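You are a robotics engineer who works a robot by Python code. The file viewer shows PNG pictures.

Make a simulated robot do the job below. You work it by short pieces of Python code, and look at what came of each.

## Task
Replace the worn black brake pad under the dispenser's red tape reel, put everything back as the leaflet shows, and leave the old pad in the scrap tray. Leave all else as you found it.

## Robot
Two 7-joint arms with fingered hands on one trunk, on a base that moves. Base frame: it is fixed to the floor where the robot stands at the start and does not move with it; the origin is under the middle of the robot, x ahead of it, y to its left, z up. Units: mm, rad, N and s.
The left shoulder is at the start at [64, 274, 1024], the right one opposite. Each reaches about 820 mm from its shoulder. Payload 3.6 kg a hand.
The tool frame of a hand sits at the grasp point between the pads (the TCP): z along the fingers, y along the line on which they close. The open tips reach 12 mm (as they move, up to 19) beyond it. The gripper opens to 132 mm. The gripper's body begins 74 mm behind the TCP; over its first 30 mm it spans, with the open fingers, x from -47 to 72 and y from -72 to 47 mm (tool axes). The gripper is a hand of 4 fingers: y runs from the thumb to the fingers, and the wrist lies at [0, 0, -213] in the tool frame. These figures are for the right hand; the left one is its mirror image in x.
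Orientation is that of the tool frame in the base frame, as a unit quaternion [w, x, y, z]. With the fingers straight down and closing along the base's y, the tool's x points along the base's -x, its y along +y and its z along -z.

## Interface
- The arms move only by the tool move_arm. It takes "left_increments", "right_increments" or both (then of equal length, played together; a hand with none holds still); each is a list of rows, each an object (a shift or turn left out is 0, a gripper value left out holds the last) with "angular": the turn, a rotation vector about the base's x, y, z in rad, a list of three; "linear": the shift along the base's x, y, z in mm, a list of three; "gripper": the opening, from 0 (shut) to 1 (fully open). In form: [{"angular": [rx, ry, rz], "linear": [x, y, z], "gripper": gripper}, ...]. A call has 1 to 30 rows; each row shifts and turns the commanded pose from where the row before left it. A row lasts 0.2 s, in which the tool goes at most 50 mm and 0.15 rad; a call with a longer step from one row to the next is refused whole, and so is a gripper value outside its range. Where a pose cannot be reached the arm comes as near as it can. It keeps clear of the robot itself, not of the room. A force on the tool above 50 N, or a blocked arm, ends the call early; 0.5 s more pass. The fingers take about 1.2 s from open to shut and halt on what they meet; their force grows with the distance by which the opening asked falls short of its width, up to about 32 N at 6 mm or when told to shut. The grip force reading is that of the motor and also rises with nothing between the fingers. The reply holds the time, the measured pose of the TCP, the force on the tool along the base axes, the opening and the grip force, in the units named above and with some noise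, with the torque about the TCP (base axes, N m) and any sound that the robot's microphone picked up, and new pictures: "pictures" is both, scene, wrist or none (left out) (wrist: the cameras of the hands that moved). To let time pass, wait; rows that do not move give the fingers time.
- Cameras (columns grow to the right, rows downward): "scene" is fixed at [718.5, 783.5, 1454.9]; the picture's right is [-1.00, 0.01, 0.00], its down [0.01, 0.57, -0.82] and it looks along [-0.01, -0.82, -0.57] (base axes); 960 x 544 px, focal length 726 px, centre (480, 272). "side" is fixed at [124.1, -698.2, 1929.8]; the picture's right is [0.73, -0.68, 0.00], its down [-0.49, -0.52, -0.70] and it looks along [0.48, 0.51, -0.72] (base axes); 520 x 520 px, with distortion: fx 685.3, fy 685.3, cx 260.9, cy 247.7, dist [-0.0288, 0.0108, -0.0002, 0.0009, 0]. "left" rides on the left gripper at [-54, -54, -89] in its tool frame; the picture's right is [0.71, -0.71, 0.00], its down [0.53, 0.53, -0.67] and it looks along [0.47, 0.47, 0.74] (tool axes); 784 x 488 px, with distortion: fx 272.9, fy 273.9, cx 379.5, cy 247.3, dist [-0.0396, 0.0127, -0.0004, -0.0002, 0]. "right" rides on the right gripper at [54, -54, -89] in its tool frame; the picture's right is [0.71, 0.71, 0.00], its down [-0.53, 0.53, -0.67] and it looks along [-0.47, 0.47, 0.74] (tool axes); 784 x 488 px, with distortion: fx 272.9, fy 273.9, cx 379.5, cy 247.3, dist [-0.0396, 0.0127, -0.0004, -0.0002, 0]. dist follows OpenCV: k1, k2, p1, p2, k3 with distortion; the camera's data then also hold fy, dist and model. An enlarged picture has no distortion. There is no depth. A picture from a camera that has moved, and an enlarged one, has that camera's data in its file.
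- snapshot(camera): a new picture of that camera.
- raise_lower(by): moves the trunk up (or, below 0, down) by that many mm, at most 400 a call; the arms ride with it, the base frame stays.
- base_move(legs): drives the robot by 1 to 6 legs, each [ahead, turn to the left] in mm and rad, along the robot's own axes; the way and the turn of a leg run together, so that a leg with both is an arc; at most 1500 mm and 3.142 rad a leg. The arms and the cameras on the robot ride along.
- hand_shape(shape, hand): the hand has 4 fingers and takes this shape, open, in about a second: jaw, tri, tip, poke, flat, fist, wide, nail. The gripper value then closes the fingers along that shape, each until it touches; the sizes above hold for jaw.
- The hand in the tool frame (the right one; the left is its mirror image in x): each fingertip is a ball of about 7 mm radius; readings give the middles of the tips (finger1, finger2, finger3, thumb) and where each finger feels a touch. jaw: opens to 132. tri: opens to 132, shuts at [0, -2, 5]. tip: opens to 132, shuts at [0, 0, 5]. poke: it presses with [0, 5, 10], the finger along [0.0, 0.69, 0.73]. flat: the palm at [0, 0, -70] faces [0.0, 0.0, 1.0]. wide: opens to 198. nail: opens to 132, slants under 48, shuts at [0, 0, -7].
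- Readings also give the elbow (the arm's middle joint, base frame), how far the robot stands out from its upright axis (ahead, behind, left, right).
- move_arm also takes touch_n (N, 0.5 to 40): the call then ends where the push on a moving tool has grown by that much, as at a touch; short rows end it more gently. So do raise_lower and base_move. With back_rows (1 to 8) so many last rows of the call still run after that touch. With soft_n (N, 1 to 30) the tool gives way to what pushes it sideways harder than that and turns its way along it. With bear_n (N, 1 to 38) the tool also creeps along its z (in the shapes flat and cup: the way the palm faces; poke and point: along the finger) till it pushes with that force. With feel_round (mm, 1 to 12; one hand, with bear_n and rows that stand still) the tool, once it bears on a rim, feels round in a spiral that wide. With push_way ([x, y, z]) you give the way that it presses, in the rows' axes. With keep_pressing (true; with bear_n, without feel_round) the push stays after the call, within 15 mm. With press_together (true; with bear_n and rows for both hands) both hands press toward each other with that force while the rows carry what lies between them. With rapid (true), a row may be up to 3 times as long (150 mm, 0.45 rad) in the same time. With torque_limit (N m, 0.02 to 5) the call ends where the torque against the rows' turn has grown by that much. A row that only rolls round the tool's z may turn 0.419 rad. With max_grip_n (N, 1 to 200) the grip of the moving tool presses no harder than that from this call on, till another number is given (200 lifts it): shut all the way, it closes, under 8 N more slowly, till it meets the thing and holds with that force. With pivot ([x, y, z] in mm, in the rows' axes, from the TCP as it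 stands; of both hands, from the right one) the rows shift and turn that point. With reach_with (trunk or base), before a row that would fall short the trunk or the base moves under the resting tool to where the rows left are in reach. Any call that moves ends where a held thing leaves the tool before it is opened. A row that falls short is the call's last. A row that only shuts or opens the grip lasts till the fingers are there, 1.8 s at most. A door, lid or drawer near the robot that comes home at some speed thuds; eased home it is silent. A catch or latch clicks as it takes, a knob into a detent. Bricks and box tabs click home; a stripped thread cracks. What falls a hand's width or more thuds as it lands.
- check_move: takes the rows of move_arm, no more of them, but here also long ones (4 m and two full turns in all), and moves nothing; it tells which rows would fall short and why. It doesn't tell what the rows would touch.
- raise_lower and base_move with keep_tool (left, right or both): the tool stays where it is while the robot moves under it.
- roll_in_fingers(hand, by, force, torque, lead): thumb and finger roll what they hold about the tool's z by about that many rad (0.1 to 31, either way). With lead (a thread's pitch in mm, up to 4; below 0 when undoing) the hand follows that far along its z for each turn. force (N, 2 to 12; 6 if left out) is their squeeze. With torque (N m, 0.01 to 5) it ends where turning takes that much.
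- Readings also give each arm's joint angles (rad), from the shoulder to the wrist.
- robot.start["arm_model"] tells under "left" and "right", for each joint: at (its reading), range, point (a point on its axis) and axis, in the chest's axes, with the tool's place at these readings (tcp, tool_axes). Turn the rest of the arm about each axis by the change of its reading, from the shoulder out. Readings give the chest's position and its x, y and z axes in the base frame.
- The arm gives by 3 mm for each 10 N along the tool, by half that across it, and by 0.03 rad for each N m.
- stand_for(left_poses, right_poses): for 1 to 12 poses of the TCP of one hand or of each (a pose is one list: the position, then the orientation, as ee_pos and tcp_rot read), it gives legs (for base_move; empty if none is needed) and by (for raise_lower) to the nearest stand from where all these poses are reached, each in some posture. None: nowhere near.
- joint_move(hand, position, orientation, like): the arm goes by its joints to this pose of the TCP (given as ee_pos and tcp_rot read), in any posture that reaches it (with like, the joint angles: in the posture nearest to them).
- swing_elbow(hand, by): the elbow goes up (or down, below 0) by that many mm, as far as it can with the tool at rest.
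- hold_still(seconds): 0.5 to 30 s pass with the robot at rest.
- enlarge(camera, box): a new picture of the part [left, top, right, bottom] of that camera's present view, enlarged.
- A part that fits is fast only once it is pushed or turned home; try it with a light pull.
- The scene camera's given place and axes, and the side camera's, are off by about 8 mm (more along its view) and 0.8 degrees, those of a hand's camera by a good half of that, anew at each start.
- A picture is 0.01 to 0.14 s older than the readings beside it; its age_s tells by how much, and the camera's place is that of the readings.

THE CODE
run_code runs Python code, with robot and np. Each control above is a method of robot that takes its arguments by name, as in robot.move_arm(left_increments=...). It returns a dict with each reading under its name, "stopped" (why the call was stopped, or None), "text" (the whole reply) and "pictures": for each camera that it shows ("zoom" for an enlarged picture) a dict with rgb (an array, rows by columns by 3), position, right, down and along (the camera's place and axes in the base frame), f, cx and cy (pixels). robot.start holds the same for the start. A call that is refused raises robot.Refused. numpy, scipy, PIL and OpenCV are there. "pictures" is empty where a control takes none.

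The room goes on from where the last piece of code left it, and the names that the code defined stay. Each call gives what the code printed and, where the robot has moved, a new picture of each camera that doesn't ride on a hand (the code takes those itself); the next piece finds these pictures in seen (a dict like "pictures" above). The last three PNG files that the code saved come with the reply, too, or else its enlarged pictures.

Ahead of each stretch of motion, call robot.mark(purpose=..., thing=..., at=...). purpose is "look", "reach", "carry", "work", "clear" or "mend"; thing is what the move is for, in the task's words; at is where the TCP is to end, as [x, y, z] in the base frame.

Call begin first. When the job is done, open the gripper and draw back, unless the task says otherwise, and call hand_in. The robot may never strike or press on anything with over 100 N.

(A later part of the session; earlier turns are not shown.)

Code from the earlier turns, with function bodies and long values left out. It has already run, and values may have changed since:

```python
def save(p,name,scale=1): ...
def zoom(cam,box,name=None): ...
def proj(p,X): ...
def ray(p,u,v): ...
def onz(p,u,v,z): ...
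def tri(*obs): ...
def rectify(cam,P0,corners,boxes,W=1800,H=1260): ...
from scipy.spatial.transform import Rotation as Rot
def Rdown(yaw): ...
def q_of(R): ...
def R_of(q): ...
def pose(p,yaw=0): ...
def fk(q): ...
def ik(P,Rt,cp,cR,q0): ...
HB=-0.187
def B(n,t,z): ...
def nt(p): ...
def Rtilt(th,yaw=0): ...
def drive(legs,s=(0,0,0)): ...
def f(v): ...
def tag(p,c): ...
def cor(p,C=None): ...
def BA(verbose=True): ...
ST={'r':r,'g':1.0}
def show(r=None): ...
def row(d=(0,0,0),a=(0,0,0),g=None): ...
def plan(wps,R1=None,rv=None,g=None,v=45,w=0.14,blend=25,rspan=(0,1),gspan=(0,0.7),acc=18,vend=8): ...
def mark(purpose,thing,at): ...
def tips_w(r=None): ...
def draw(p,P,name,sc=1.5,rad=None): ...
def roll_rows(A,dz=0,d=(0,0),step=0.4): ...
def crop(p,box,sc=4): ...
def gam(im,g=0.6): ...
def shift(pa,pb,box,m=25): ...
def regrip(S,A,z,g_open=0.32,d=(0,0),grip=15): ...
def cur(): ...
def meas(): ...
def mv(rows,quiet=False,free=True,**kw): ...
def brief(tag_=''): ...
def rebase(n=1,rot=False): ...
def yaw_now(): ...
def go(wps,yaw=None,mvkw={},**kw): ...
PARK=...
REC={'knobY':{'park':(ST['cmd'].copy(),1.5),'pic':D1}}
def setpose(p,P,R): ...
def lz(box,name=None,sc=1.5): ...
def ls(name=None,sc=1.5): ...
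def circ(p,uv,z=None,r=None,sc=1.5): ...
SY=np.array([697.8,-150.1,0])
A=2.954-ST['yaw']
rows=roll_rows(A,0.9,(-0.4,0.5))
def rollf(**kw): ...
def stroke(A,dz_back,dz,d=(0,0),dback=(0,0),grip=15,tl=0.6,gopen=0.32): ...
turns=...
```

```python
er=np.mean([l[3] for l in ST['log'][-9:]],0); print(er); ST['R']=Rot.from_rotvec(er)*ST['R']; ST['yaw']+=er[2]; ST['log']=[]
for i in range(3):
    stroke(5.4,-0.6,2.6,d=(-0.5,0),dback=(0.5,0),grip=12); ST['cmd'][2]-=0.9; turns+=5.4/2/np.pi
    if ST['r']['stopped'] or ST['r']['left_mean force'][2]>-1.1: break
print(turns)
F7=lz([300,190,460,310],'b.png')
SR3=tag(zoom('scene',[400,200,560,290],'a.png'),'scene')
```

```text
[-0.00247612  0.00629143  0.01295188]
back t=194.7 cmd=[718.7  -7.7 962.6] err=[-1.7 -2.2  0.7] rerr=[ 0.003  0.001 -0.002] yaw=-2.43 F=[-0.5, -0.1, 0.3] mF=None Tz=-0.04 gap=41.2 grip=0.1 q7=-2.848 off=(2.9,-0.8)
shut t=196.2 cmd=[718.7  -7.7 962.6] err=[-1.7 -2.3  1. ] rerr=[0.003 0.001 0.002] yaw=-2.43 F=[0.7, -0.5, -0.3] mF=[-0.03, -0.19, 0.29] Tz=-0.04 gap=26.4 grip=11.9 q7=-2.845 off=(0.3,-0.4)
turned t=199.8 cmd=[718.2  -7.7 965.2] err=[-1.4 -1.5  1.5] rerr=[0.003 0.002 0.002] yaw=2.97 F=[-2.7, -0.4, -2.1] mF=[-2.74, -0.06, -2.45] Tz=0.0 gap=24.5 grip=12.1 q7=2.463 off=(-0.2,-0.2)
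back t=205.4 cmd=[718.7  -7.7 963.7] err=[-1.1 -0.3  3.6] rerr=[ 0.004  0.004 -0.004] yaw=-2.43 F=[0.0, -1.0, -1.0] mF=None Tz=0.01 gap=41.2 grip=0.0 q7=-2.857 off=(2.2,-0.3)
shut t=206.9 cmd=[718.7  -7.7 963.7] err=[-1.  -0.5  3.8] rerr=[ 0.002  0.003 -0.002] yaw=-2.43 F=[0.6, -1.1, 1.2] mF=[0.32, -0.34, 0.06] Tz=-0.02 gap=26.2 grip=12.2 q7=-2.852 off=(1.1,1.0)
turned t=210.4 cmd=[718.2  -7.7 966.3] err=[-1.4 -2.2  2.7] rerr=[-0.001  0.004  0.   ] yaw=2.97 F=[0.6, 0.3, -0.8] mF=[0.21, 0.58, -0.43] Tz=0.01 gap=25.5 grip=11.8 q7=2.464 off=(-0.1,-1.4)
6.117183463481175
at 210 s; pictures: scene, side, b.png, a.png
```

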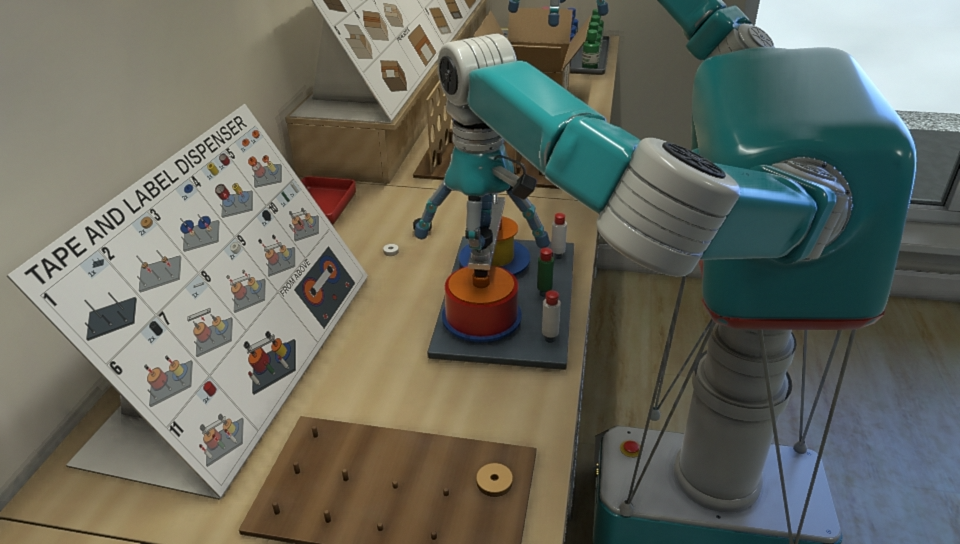

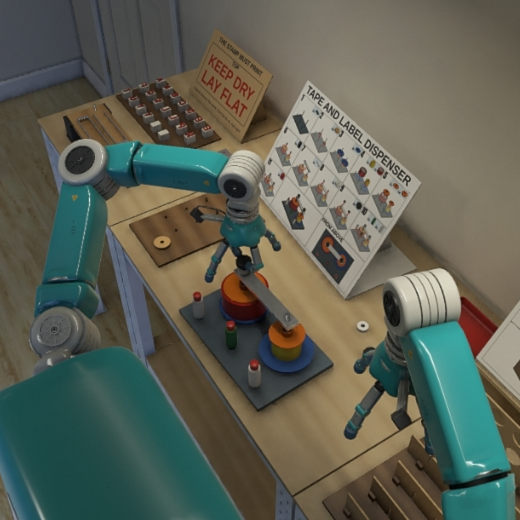

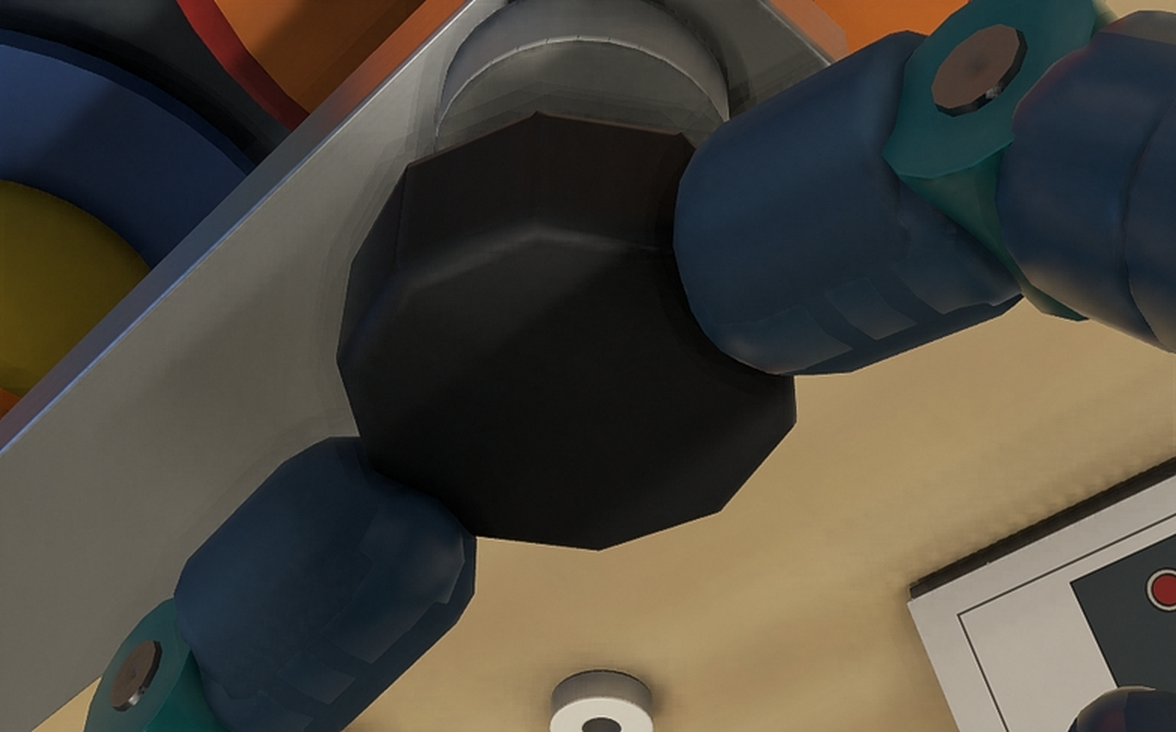

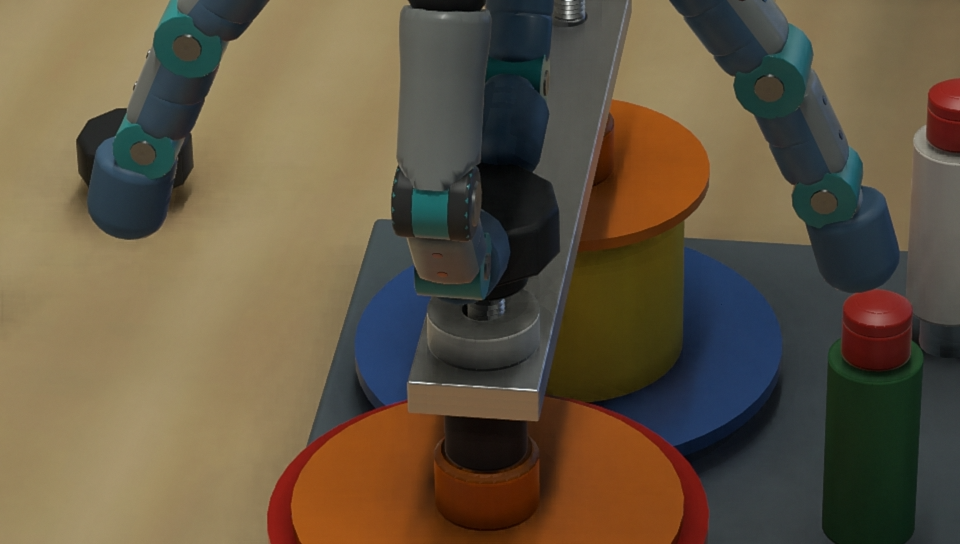

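```python
rebase(4)
PARK['knobR']=P=B(690,300,0)
mark('carry','knob over the red reel',P+[0,0,832])
r=mv([row([0,0,3]),row([0,0,4]),row([0,0,5])],touch_n=5)
print(ST['r']['left_fingertips'],ST['r'].get('left_touch'))
KR_hover=lz([290,150,470,310],'b.png')
SR4=tag(zoom('scene',[400,200,560,290],'a.png'),'scene')
```

```text
t=211.5 cmd=[717.2  -8.8 980.3] err=[ 0.2 -0.6  1.9] rerr=[ 0.001  0.002 -0.006] yaw=2.97 F=[0.1, -0.4, 0.9] mF=None Tz=0.02 gap=25.5 grip=11.8 q7=2.457 off=(-0.1,-1.4)
[[-75.6, -0.2, 3.6], [-0.3, 18.3, -7.1], [75.3, 0.1, 4.6], [0.8, -21.2, -7.8]] [None, [0.3, 14.8, -2.2], None, [-0.2, -15.8, -2.5]]
at 212 s; pictures: scene, side, b.png, a.png
```

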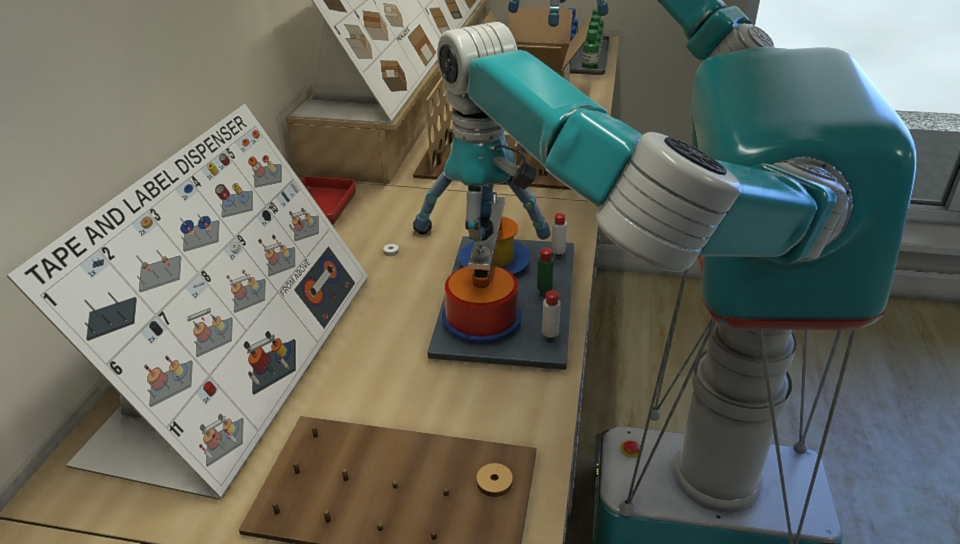

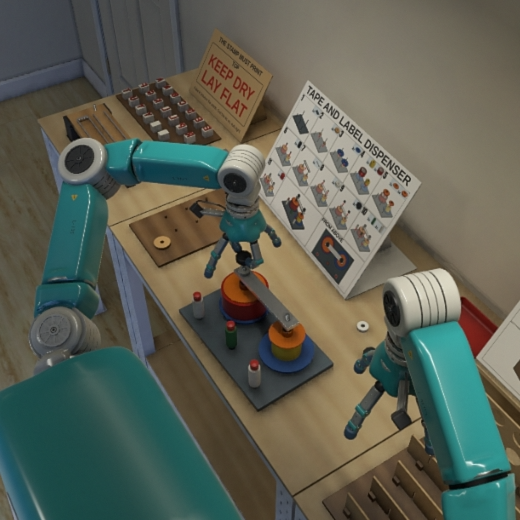

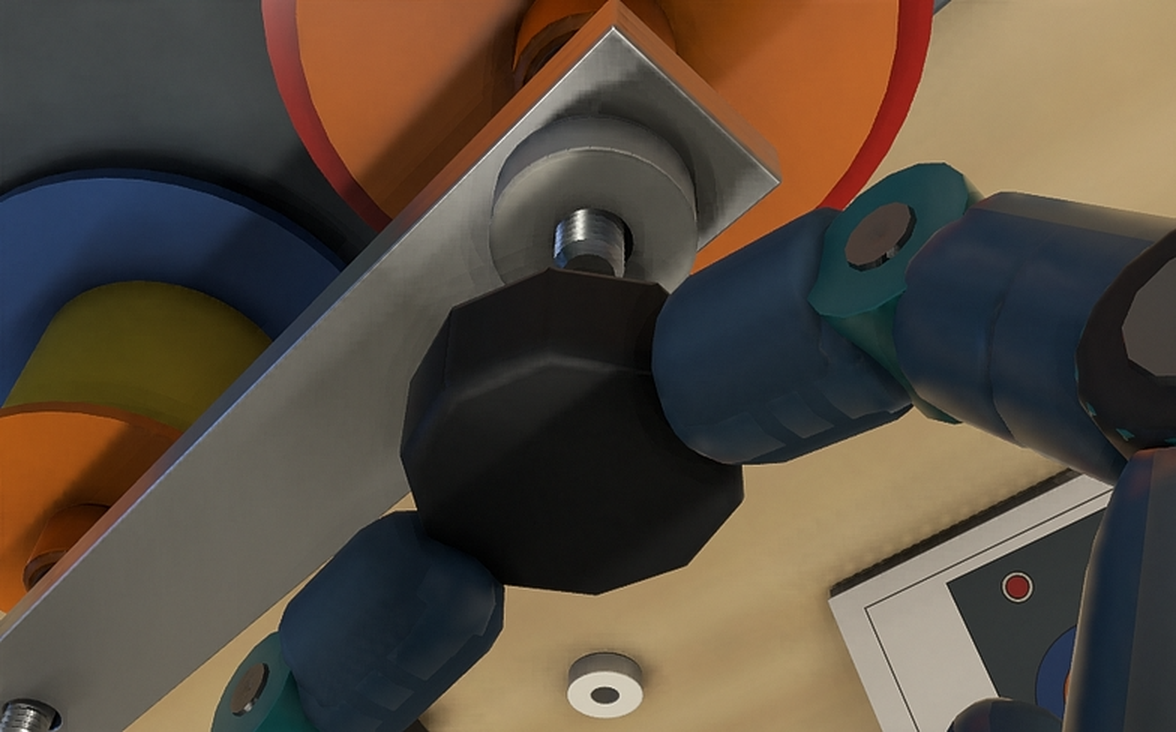

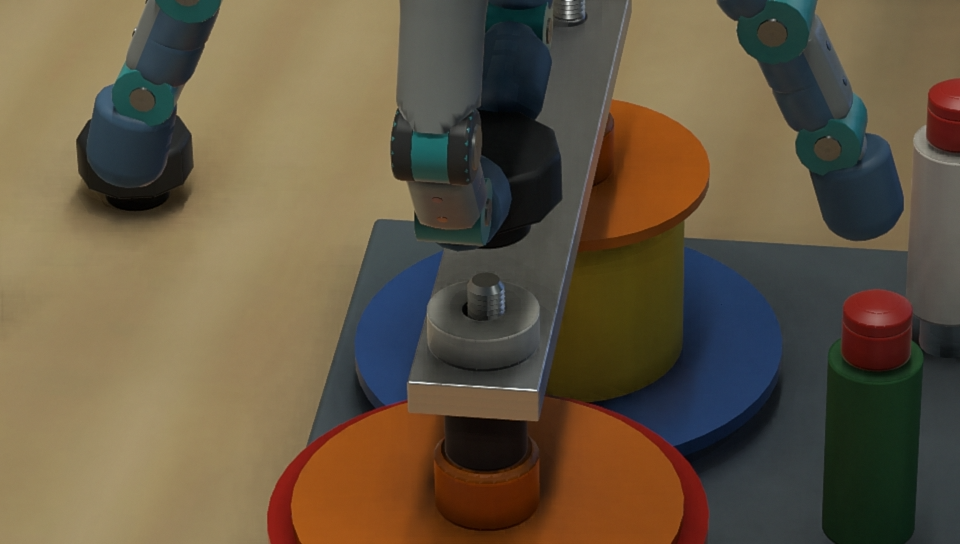

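```python
def go(wps,yaw=None,R1=None,mvkw={},**kw):
    if yaw is not None:
        dy=yaw-ST['yaw']; fix=(Rdown(yaw)*(Rot.from_rotvec([0,0,dy])*ST['R']).inv()).as_rotvec()
        rows=plan(wps,rv=[0,0,dy],**kw); assert np.linalg.norm(fix)<0.05,fix
        m=min(3,len(rows))
        for w in rows[-m:]: w['angular']=[float(a) for a in np.array(w['angular'])+fix/m]
    else: rows=plan(wps,R1=R1,**kw)
    assert len(rows)<=30,len(rows)
    r=mv(rows,**mvkw)
    if yaw is not None: ST['yaw']=yaw
    return r
def touchdown(n=8,step=2,f=2.5):
    z0=ST['cmd'][2]; r=mv([row([0,0,-step])]*n,touch_n=f,quiet=True)
    if r['stopped']: ST['cmd'][2]=meas()[0][2]
    brief('down'); return r
PARK.update({'knobR':B(805,296,0),'washerR':B(745,258,0),'spacer':B(815,-35,0),'bar':B(818,115,0),'disc':B(646,265,0)})
P=PARK['knobR']; mark('carry','knob over the red reel',P+[0,0,834])
go([P+[0,0,990],P+[0,0,842]],yaw=HB+np.pi,blend=85)
touchdown(7)
print(ST['r']['left_fingertips'],ST['r'].get('left_touch'))
G1=lz([300,190,460,310],'b.png')
SG=tag(zoom('scene',[270,380,430,470],'a.png'),'scene')
```

```text
t=214.0 cmd=[846.  141.2 842. ] err=[-0.3  0.1  1.2] rerr=[ 0.008 -0.005  0.001] yaw=2.95 F=[-0.8, -0.5, -0.3] mF=None Tz=0.02 gap=25.5 grip=11.9 q7=1.834 off=(-0.1,-1.4)
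STOPPED: stopped in row 7 (left hand): the force on the tool changed by as much as was asked; the commanded pose now lies on the row's line, as far along as the tool got | off [0.2 0.5 6.7] [ 0.008 -0.005  0.001]
down t=215.8 cmd=[846.  141.2 834.7] err=[0.2 0.5 0. ] rerr=[ 0.008 -0.005  0.001] yaw=2.95 F=[-0.6, -0.6, 0.9] mF=None Tz=-0.02 gap=25.9 grip=11.7 q7=1.838 off=(-0.1,-1.4)
[[-75.6, -0.2, 3.6], [-0.3, 18.3, -7.1], [75.3, 0.1, 4.6], [0.8, -21.2, -7.8]] [None, [0.2, 15.1, -1.6], None, [1.1, -16.0, -2.7]]
at 216 s; pictures: scene, side, b.png, a.png
```

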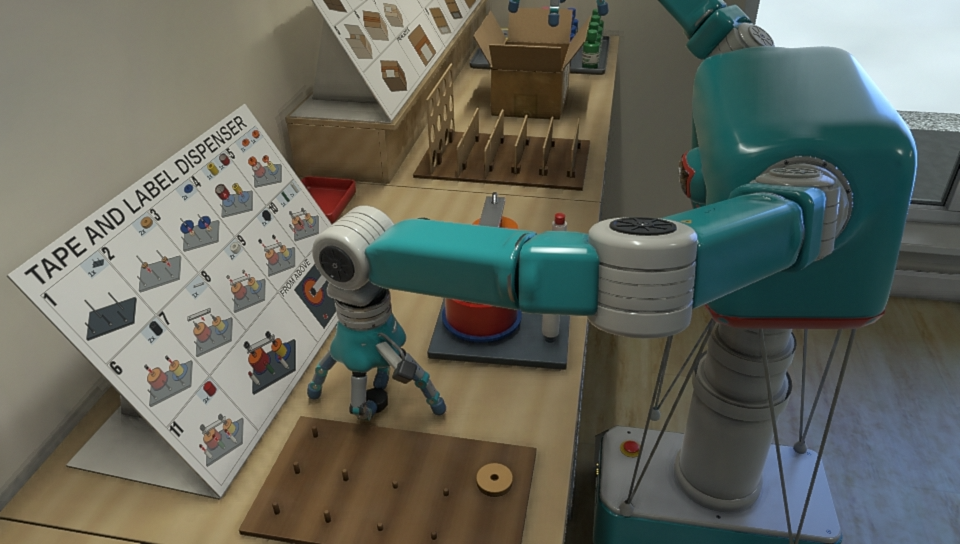

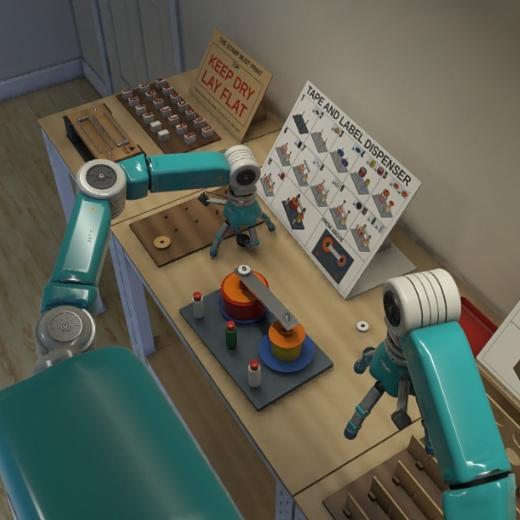

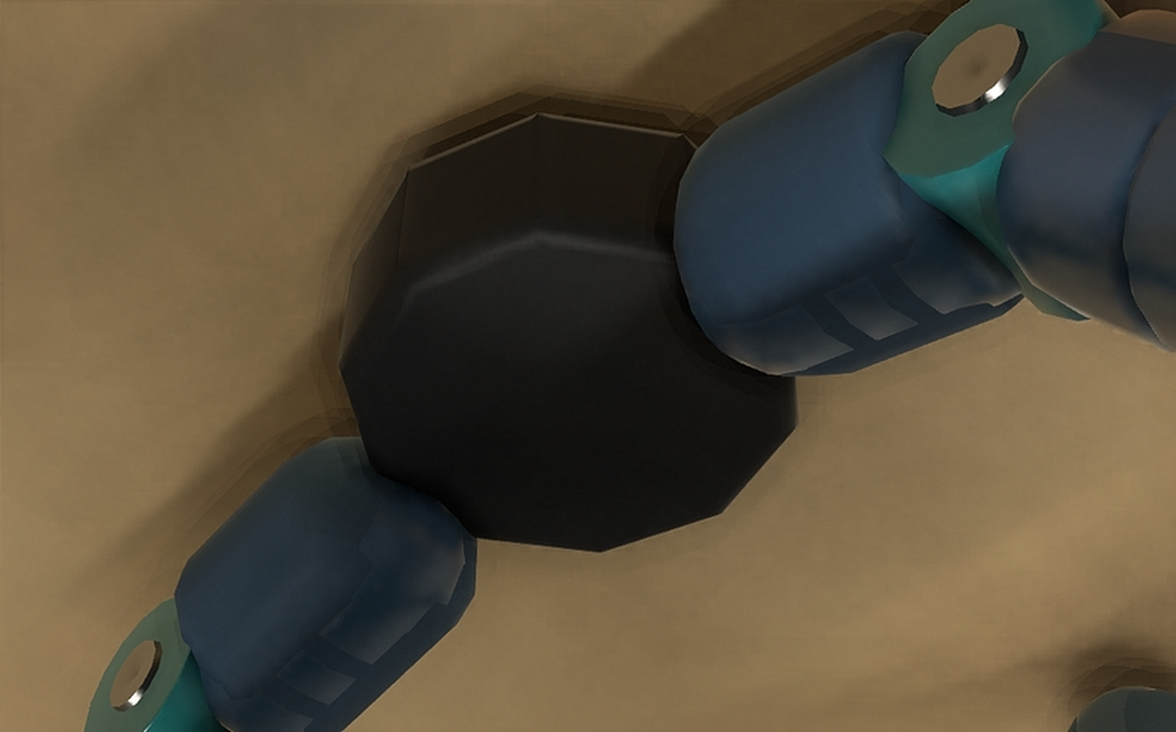

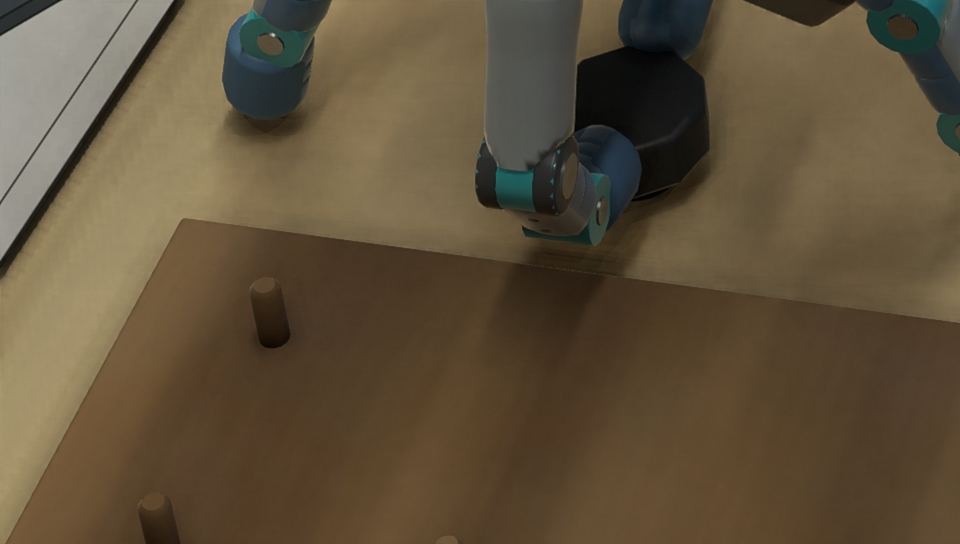

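```python
REC['knobR']={'park':(ST['cmd'].copy(),ST['yaw']),'pic':G1}
mark('clear','knob over the red reel',P+[0,0,870])
mv([row(g=43/132)],quiet=True)
G2=lz([300,190,460,310],'b.png')
SR=np.array([718.5,-7.9,0])
mark('reach','washer over the red reel',SR+[0,0,941])
go([P+[0,0,985],SR+[0,0,985],SR+[0,0,962]],blend=[85,18],g=34/132,gspan=(0.35,1))
G3=lz([300,170,460,290],'a.png')
```

```text
t=219.8 cmd=[718.5  -7.9 962. ] err=[ 0.2  0.6 -0.3] rerr=[ 0.006 -0.005  0.001] yaw=2.95 F=[0.6, -0.4, -0.2] mF=None Tz=-0.01 gap=33.2 grip=0.0 q7=2.459 off=(-1.5,-1.2)
at 220 s; pictures: scene, side, b.png, a.png
```

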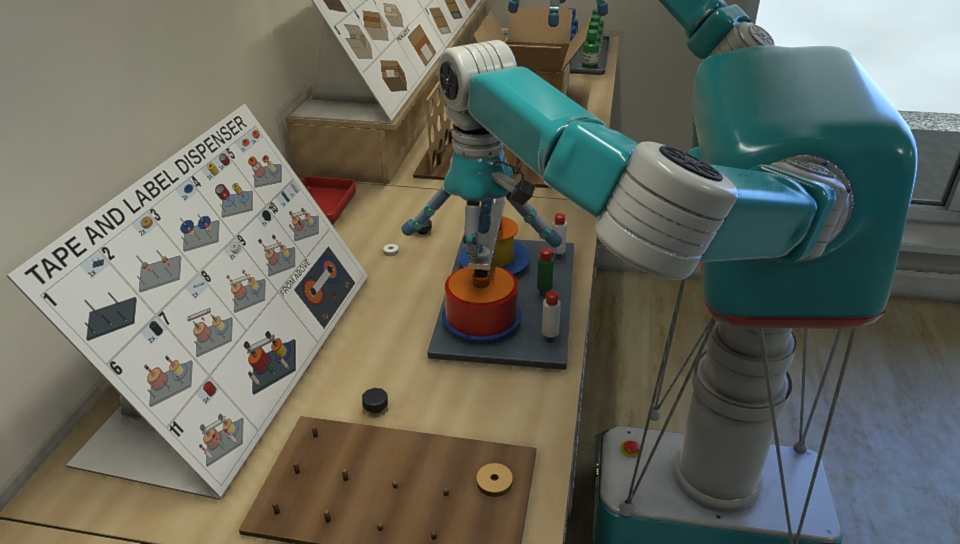

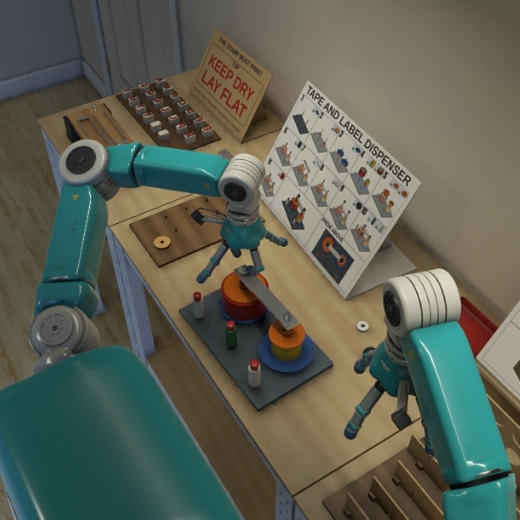

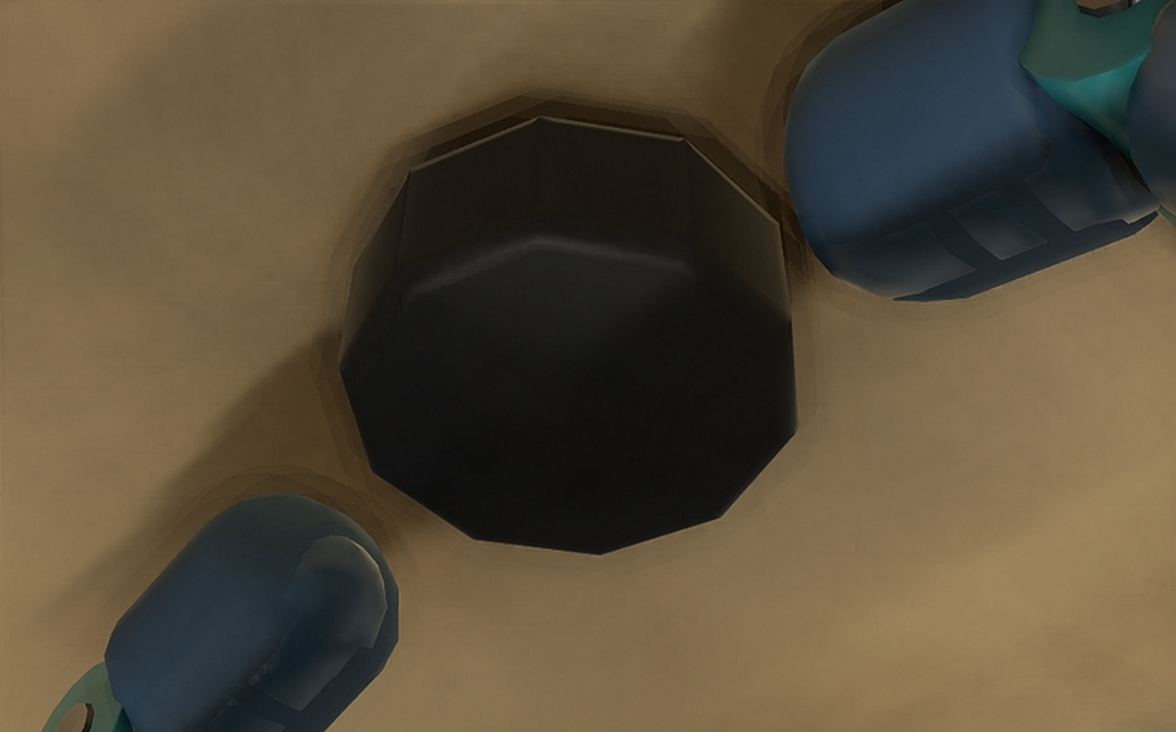

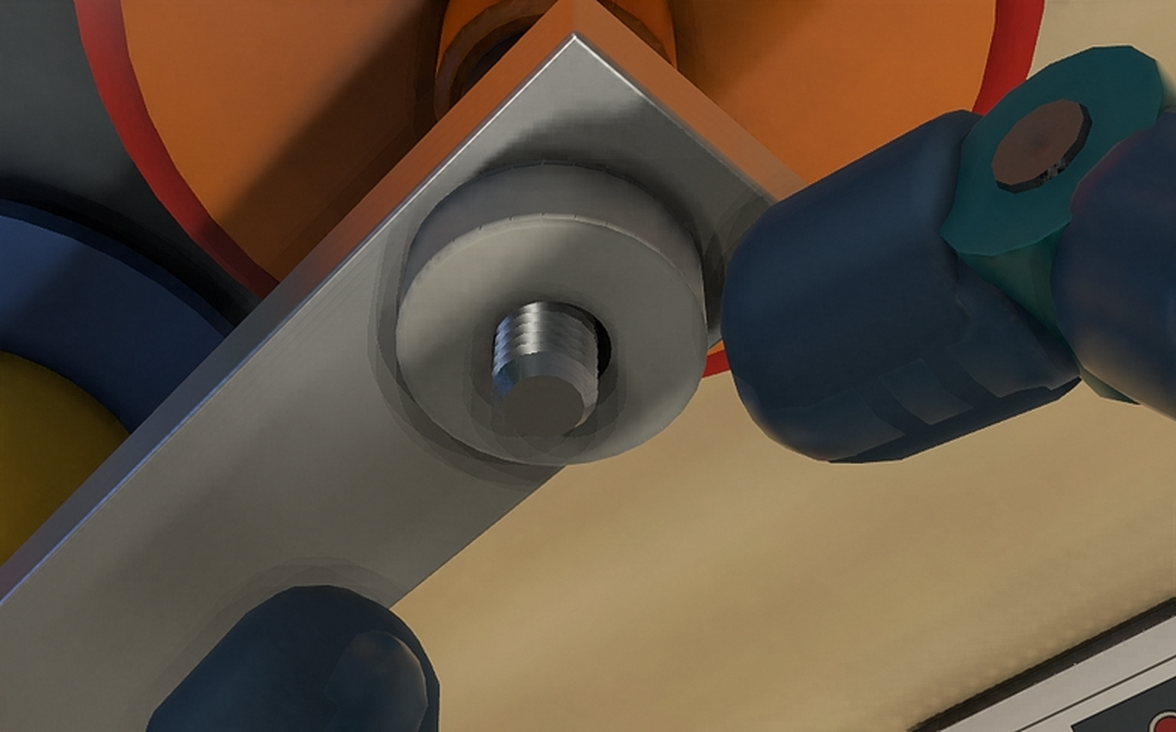

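```python
er=np.mean([l[3] for l in ST['log'][-4:]],0); print(er); ST['R']=Rot.from_rotvec(er)*ST['R']; ST['log']=[]
setpose(G3,*cur()); setpose(G2,REC['knobR']['park'][0],ST['R'])
c=circ(G2,[(340,370),(372,471),(473,539),(600,555),(720,517),(797,431)],r=16); print('knobR parked',c); REC['knobR']['xy']=c[0]
c=circ(G3,[(397,345),(412,283),(470,230),(548,214),(630,231),(690,285),(707,343),(685,405),(625,451),(560,464),(490,455),(425,410)],r=12); print('washer',c)
print('tip',circ(G3,[(501,408),(543,376),(586,408),(543,437)],z=c[0][2]+7.6))
W=c[0]
go([[W[0],W[1],W[2]-8.0]],yaw=ST['yaw'])
mv([row(g=0.0),row(),row()],max_grip_n=5)
print(ST['r']['left_fingertips'],ST['r'].get('left_touch'))
G4=lz([290,170,470,300],'a.png')
```

```text
[ 0.00660543 -0.00463     0.00079301]
knobR parked (array([847.11, 139.78, 840.61,  16.  ]), 0.07)
washer (array([717.47,  -9.13, 949.65,  12.  ]), 0.18)
tip (array([716.88,  -9.11, 957.25,   3.01]), 0.11)
 t=220.5 cmd=[717.5  -9.1 941.6] err=[ 1.5  0.5 -0.2] rerr=[-0.002 -0.002  0.001] yaw=2.95 F=[-0.8, 0.1, -0.4] mF=None Tz=0.02 gap=33.2 grip=0.0 q7=2.47 off=(-1.5,-1.2)
 t=222.0 cmd=[717.5  -9.1 941.6] err=[1.3 0.3 0.1] rerr=[-0.002 -0.004  0.001] yaw=2.95 F=[-1.0, 1.1, 0.8] mF=[-0.1, 0.03, 0.32] Tz=-0.02 gap=20.2 grip=5.4 q7=2.47 off=(0.7,-0.3)
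[[-86.9, 0.0, -1.8], [0.1, 16.1, -6.4], [88.3, -0.4, -1.3], [-0.1, -16.8, -7.5]] [None, [0.8, 10.9, -5.5], None, [-1.8, -12.3, -2.9]]
at 222 s; pictures: scene, side, a.png
```

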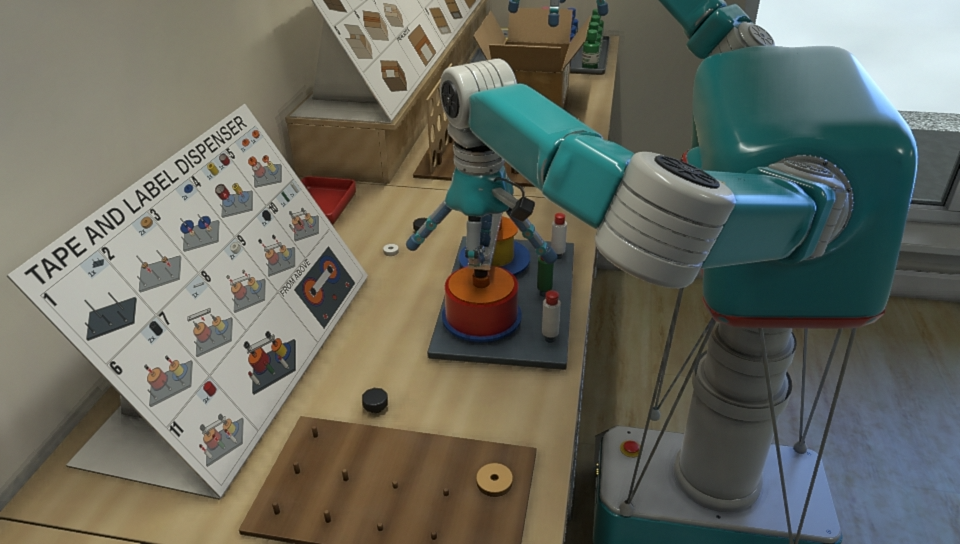

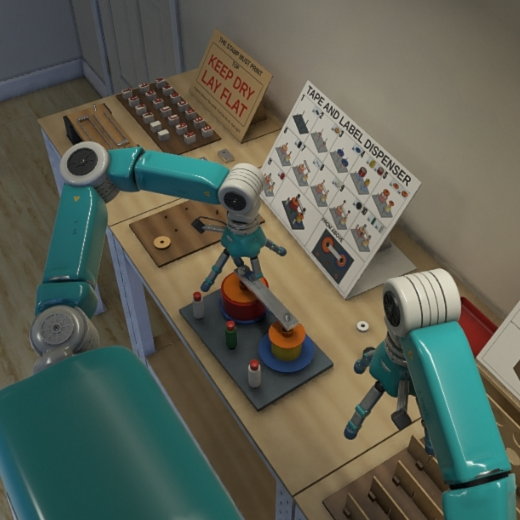

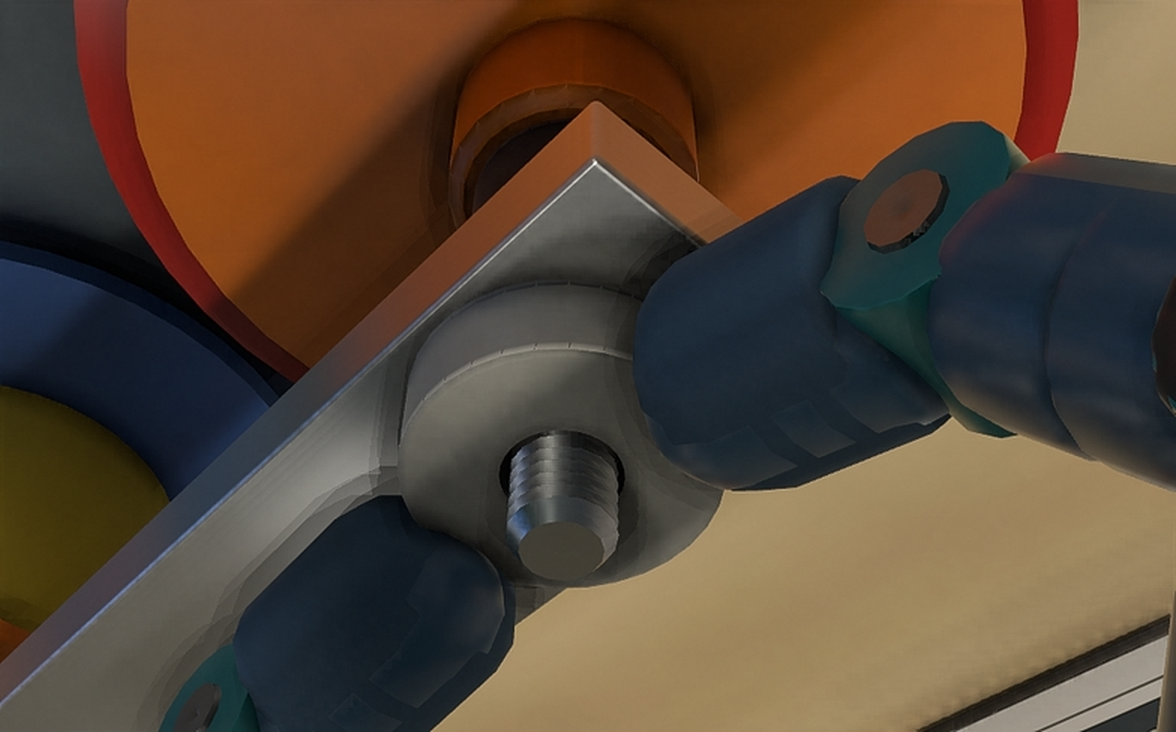

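```python
print(circ(G4,[(398,470),(420,415),(480,362),(560,345),(630,354),(405,505),(560,587),(640,578),(700,530)],r=12))
P=PARK['washerR']; mark('carry','washer over the red reel',P+[0,0,829])
mv([row(),row([0,0,3]),row([0,0,6]),row([0,0,8]),row([0,0,8])])
print(ST['r']['left_fingertips'],ST['r'].get('left_touch'))
G5=lz([290,170,470,300],'a.png')
```

```text
(array([716.36,  -8.27, 949.86,  12.  ]), 0.46)
 t=223.4 cmd=[717.5  -9.1 966.6] err=[0.6 1.  0.8] rerr=[-0.004 -0.004  0.001] yaw=2.95 F=[-0.3, 0.2, 0.0] mF=None Tz=-0.02 gap=17.2 grip=4.8 q7=2.464 off=(1.8,-1.3)
[[-82.4, 0.0, 0.9], [0.6, 13.6, -6.0], [86.0, 0.2, -0.8], [-0.4, -16.2, -7.6]] [None, [0.9, 9.7, -1.1], None, [-1.0, -12.1, -0.8]]
at 223 s; pictures: scene, side, a.png
```

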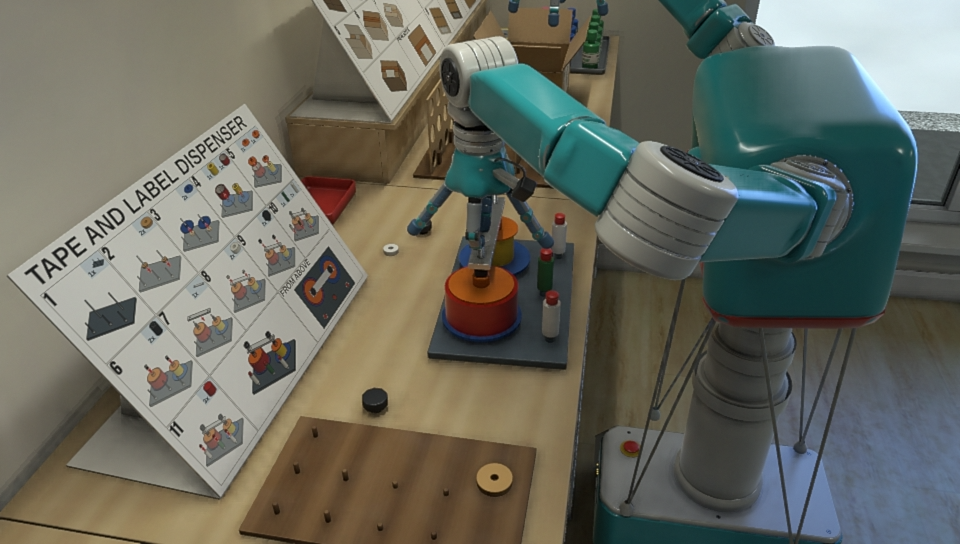

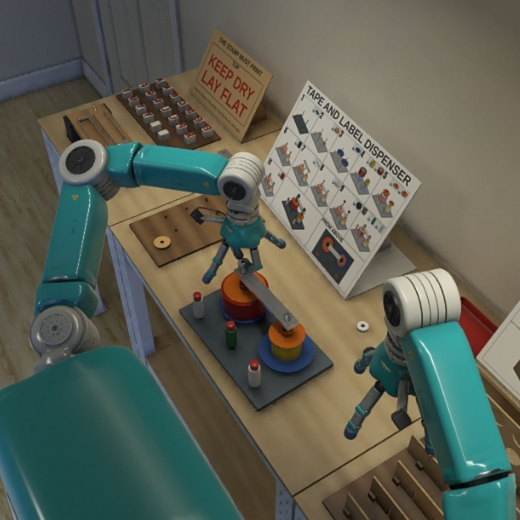

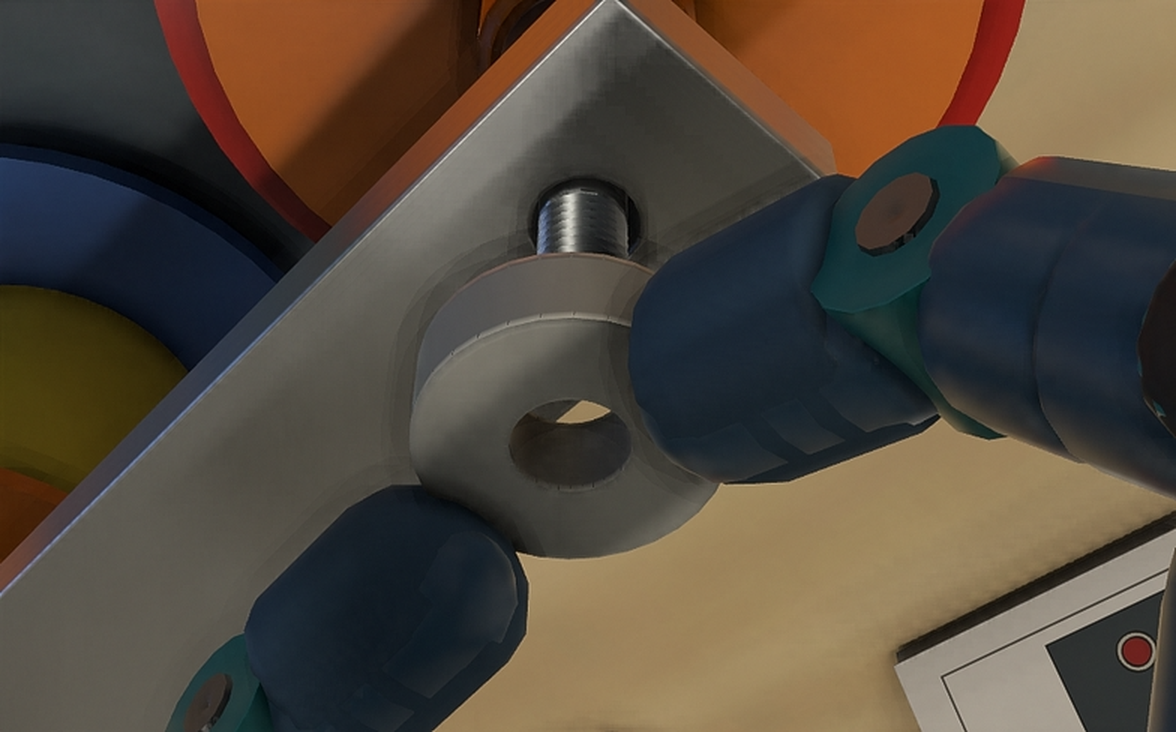

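```python
print(circ(G5,[(410,440),(430,380),(490,329),(570,316),(628,324),(420,482),(520,550),(570,558),(640,546),(700,508)],r=12))
c0=cur()[0]
go([c0+[0,0,18],P+[0,0,982],P+[0,0,836]],blend=[14,70],v=38,acc=12)
print(ST['r']['left_fingertips'],ST['r'].get('left_touch'))
touchdown(7)
print(ST['r']['left_fingertips'],ST['r'].get('left_touch'))
G6=lz([290,170,470,300],'b.png')
```

```text
(array([716.69,  -7.98, 971.64,  12.  ]), 0.22)
 t=225.7 cmd=[780. 115. 836.] err=[-0.5 -0.5 -0.1] rerr=[-0.006  0.005 -0.003] yaw=2.95 F=[0.0, 0.1, 0.3] mF=None Tz=0.03 gap=17.1 grip=5.1 q7=2.044 off=(1.8,-1.3)
[[-82.4, 0.0, 0.9], [0.6, 13.6, -6.0], [86.0, 0.2, -0.8], [-0.4, -16.2, -7.6]] [None, [-0.4, 9.6, -0.8], None, [-0.6, -11.6, -0.1]]
STOPPED: stopped in row 7 (left hand): the force on the tool changed by as much as was asked; the commanded pose now lies on the row's line, as far along as the tool got | off [0.3 0.2 4.6] [-0.003  0.006 -0.003]
down t=227.6 cmd=[780.  115.  826.6] err=[0.3 0.2 0. ] rerr=[-0.003  0.006 -0.003] yaw=2.95 F=[0.7, 0.7, 0.1] mF=None Tz=-0.02 gap=17.5 grip=4.7 q7=2.047 off=(1.8,-0.7)
[[-82.4, 0.0, 0.9], [0.2, 14.8, -6.9], [86.0, 0.2, -0.8], [-0.4, -16.2, -7.6]] [[-83.1, -0.3, 6.9], [-0.4, 9.4, -1.2], None, [0.4, -12.3, -0.6]]
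at 228 s; pictures: scene, side, b.png
```

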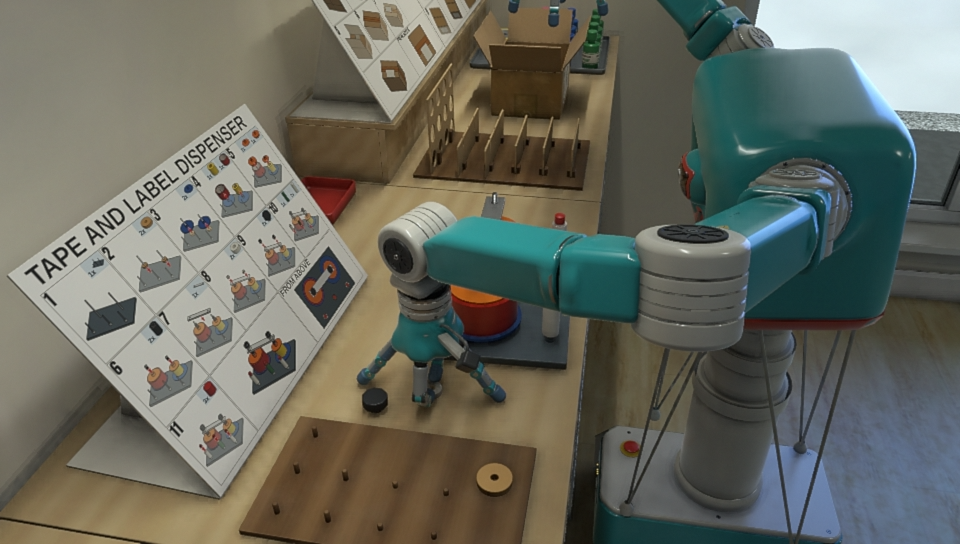

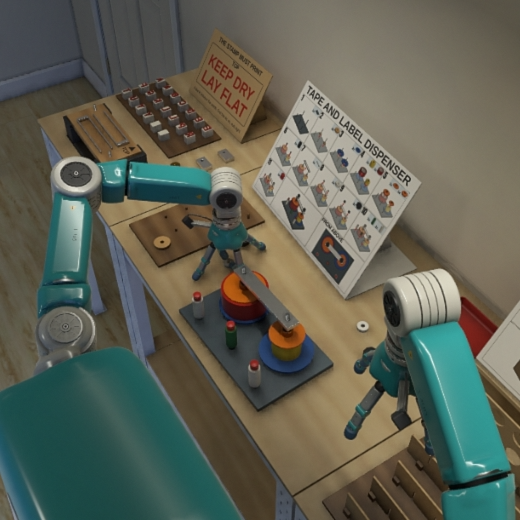

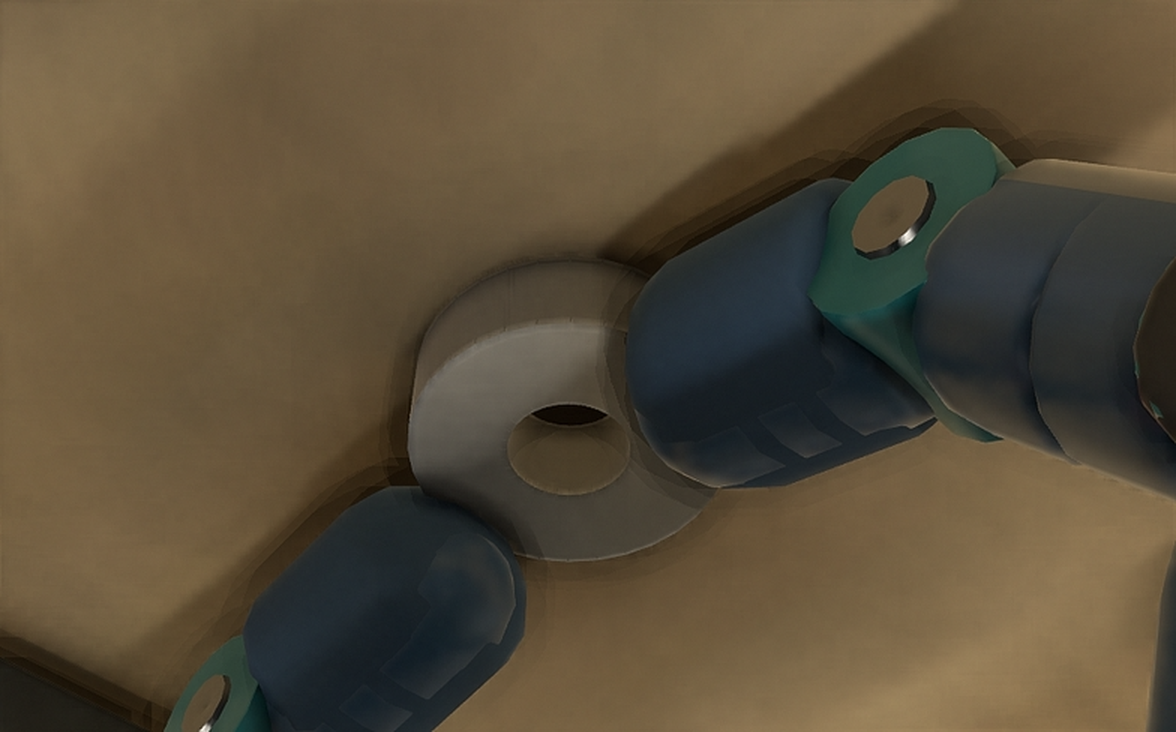

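```python
REC['washerR']={'park':(ST['cmd'].copy(),ST['yaw'])}
mark('clear','washer over the red reel',P+[0,0,860])
mv([row(g=33/132)],quiet=True)
G7=lz([290,170,470,300],'b.png')
SR=np.array([717.6,-8.5,0]); SM=(SR+SY)/2; AB=np.arctan2(*(SR-SY)[[1,0]]); print(SM,AB,np.linalg.norm(SR-SY))
mark('reach','bar',SM+[0,0,942])
go([P+[0,0,992],SM+[0,0,992]],yaw=AB+np.pi/4,blend=85)
r=robot.hand_shape(shape='jaw',hand='left'); ST['r']=r; ST['g']=1
H1=ls('a.png')
```

```text
[707.7 -79.3   0. ] 1.4318666225318073 142.9776206264463
 t=231.6 cmd=[707.7 -79.3 992. ] err=[ 1.4  0.6 -0.7] rerr=[ 0.004  0.009 -0.005] yaw=2.22 F=[0.2, -0.5, -1.0] mF=None Tz=0.01 gap=33.4 grip=0.1 q7=1.874 off=(1.4,0.4)
at 233 s; pictures: scene, side, b.png, a.png
```

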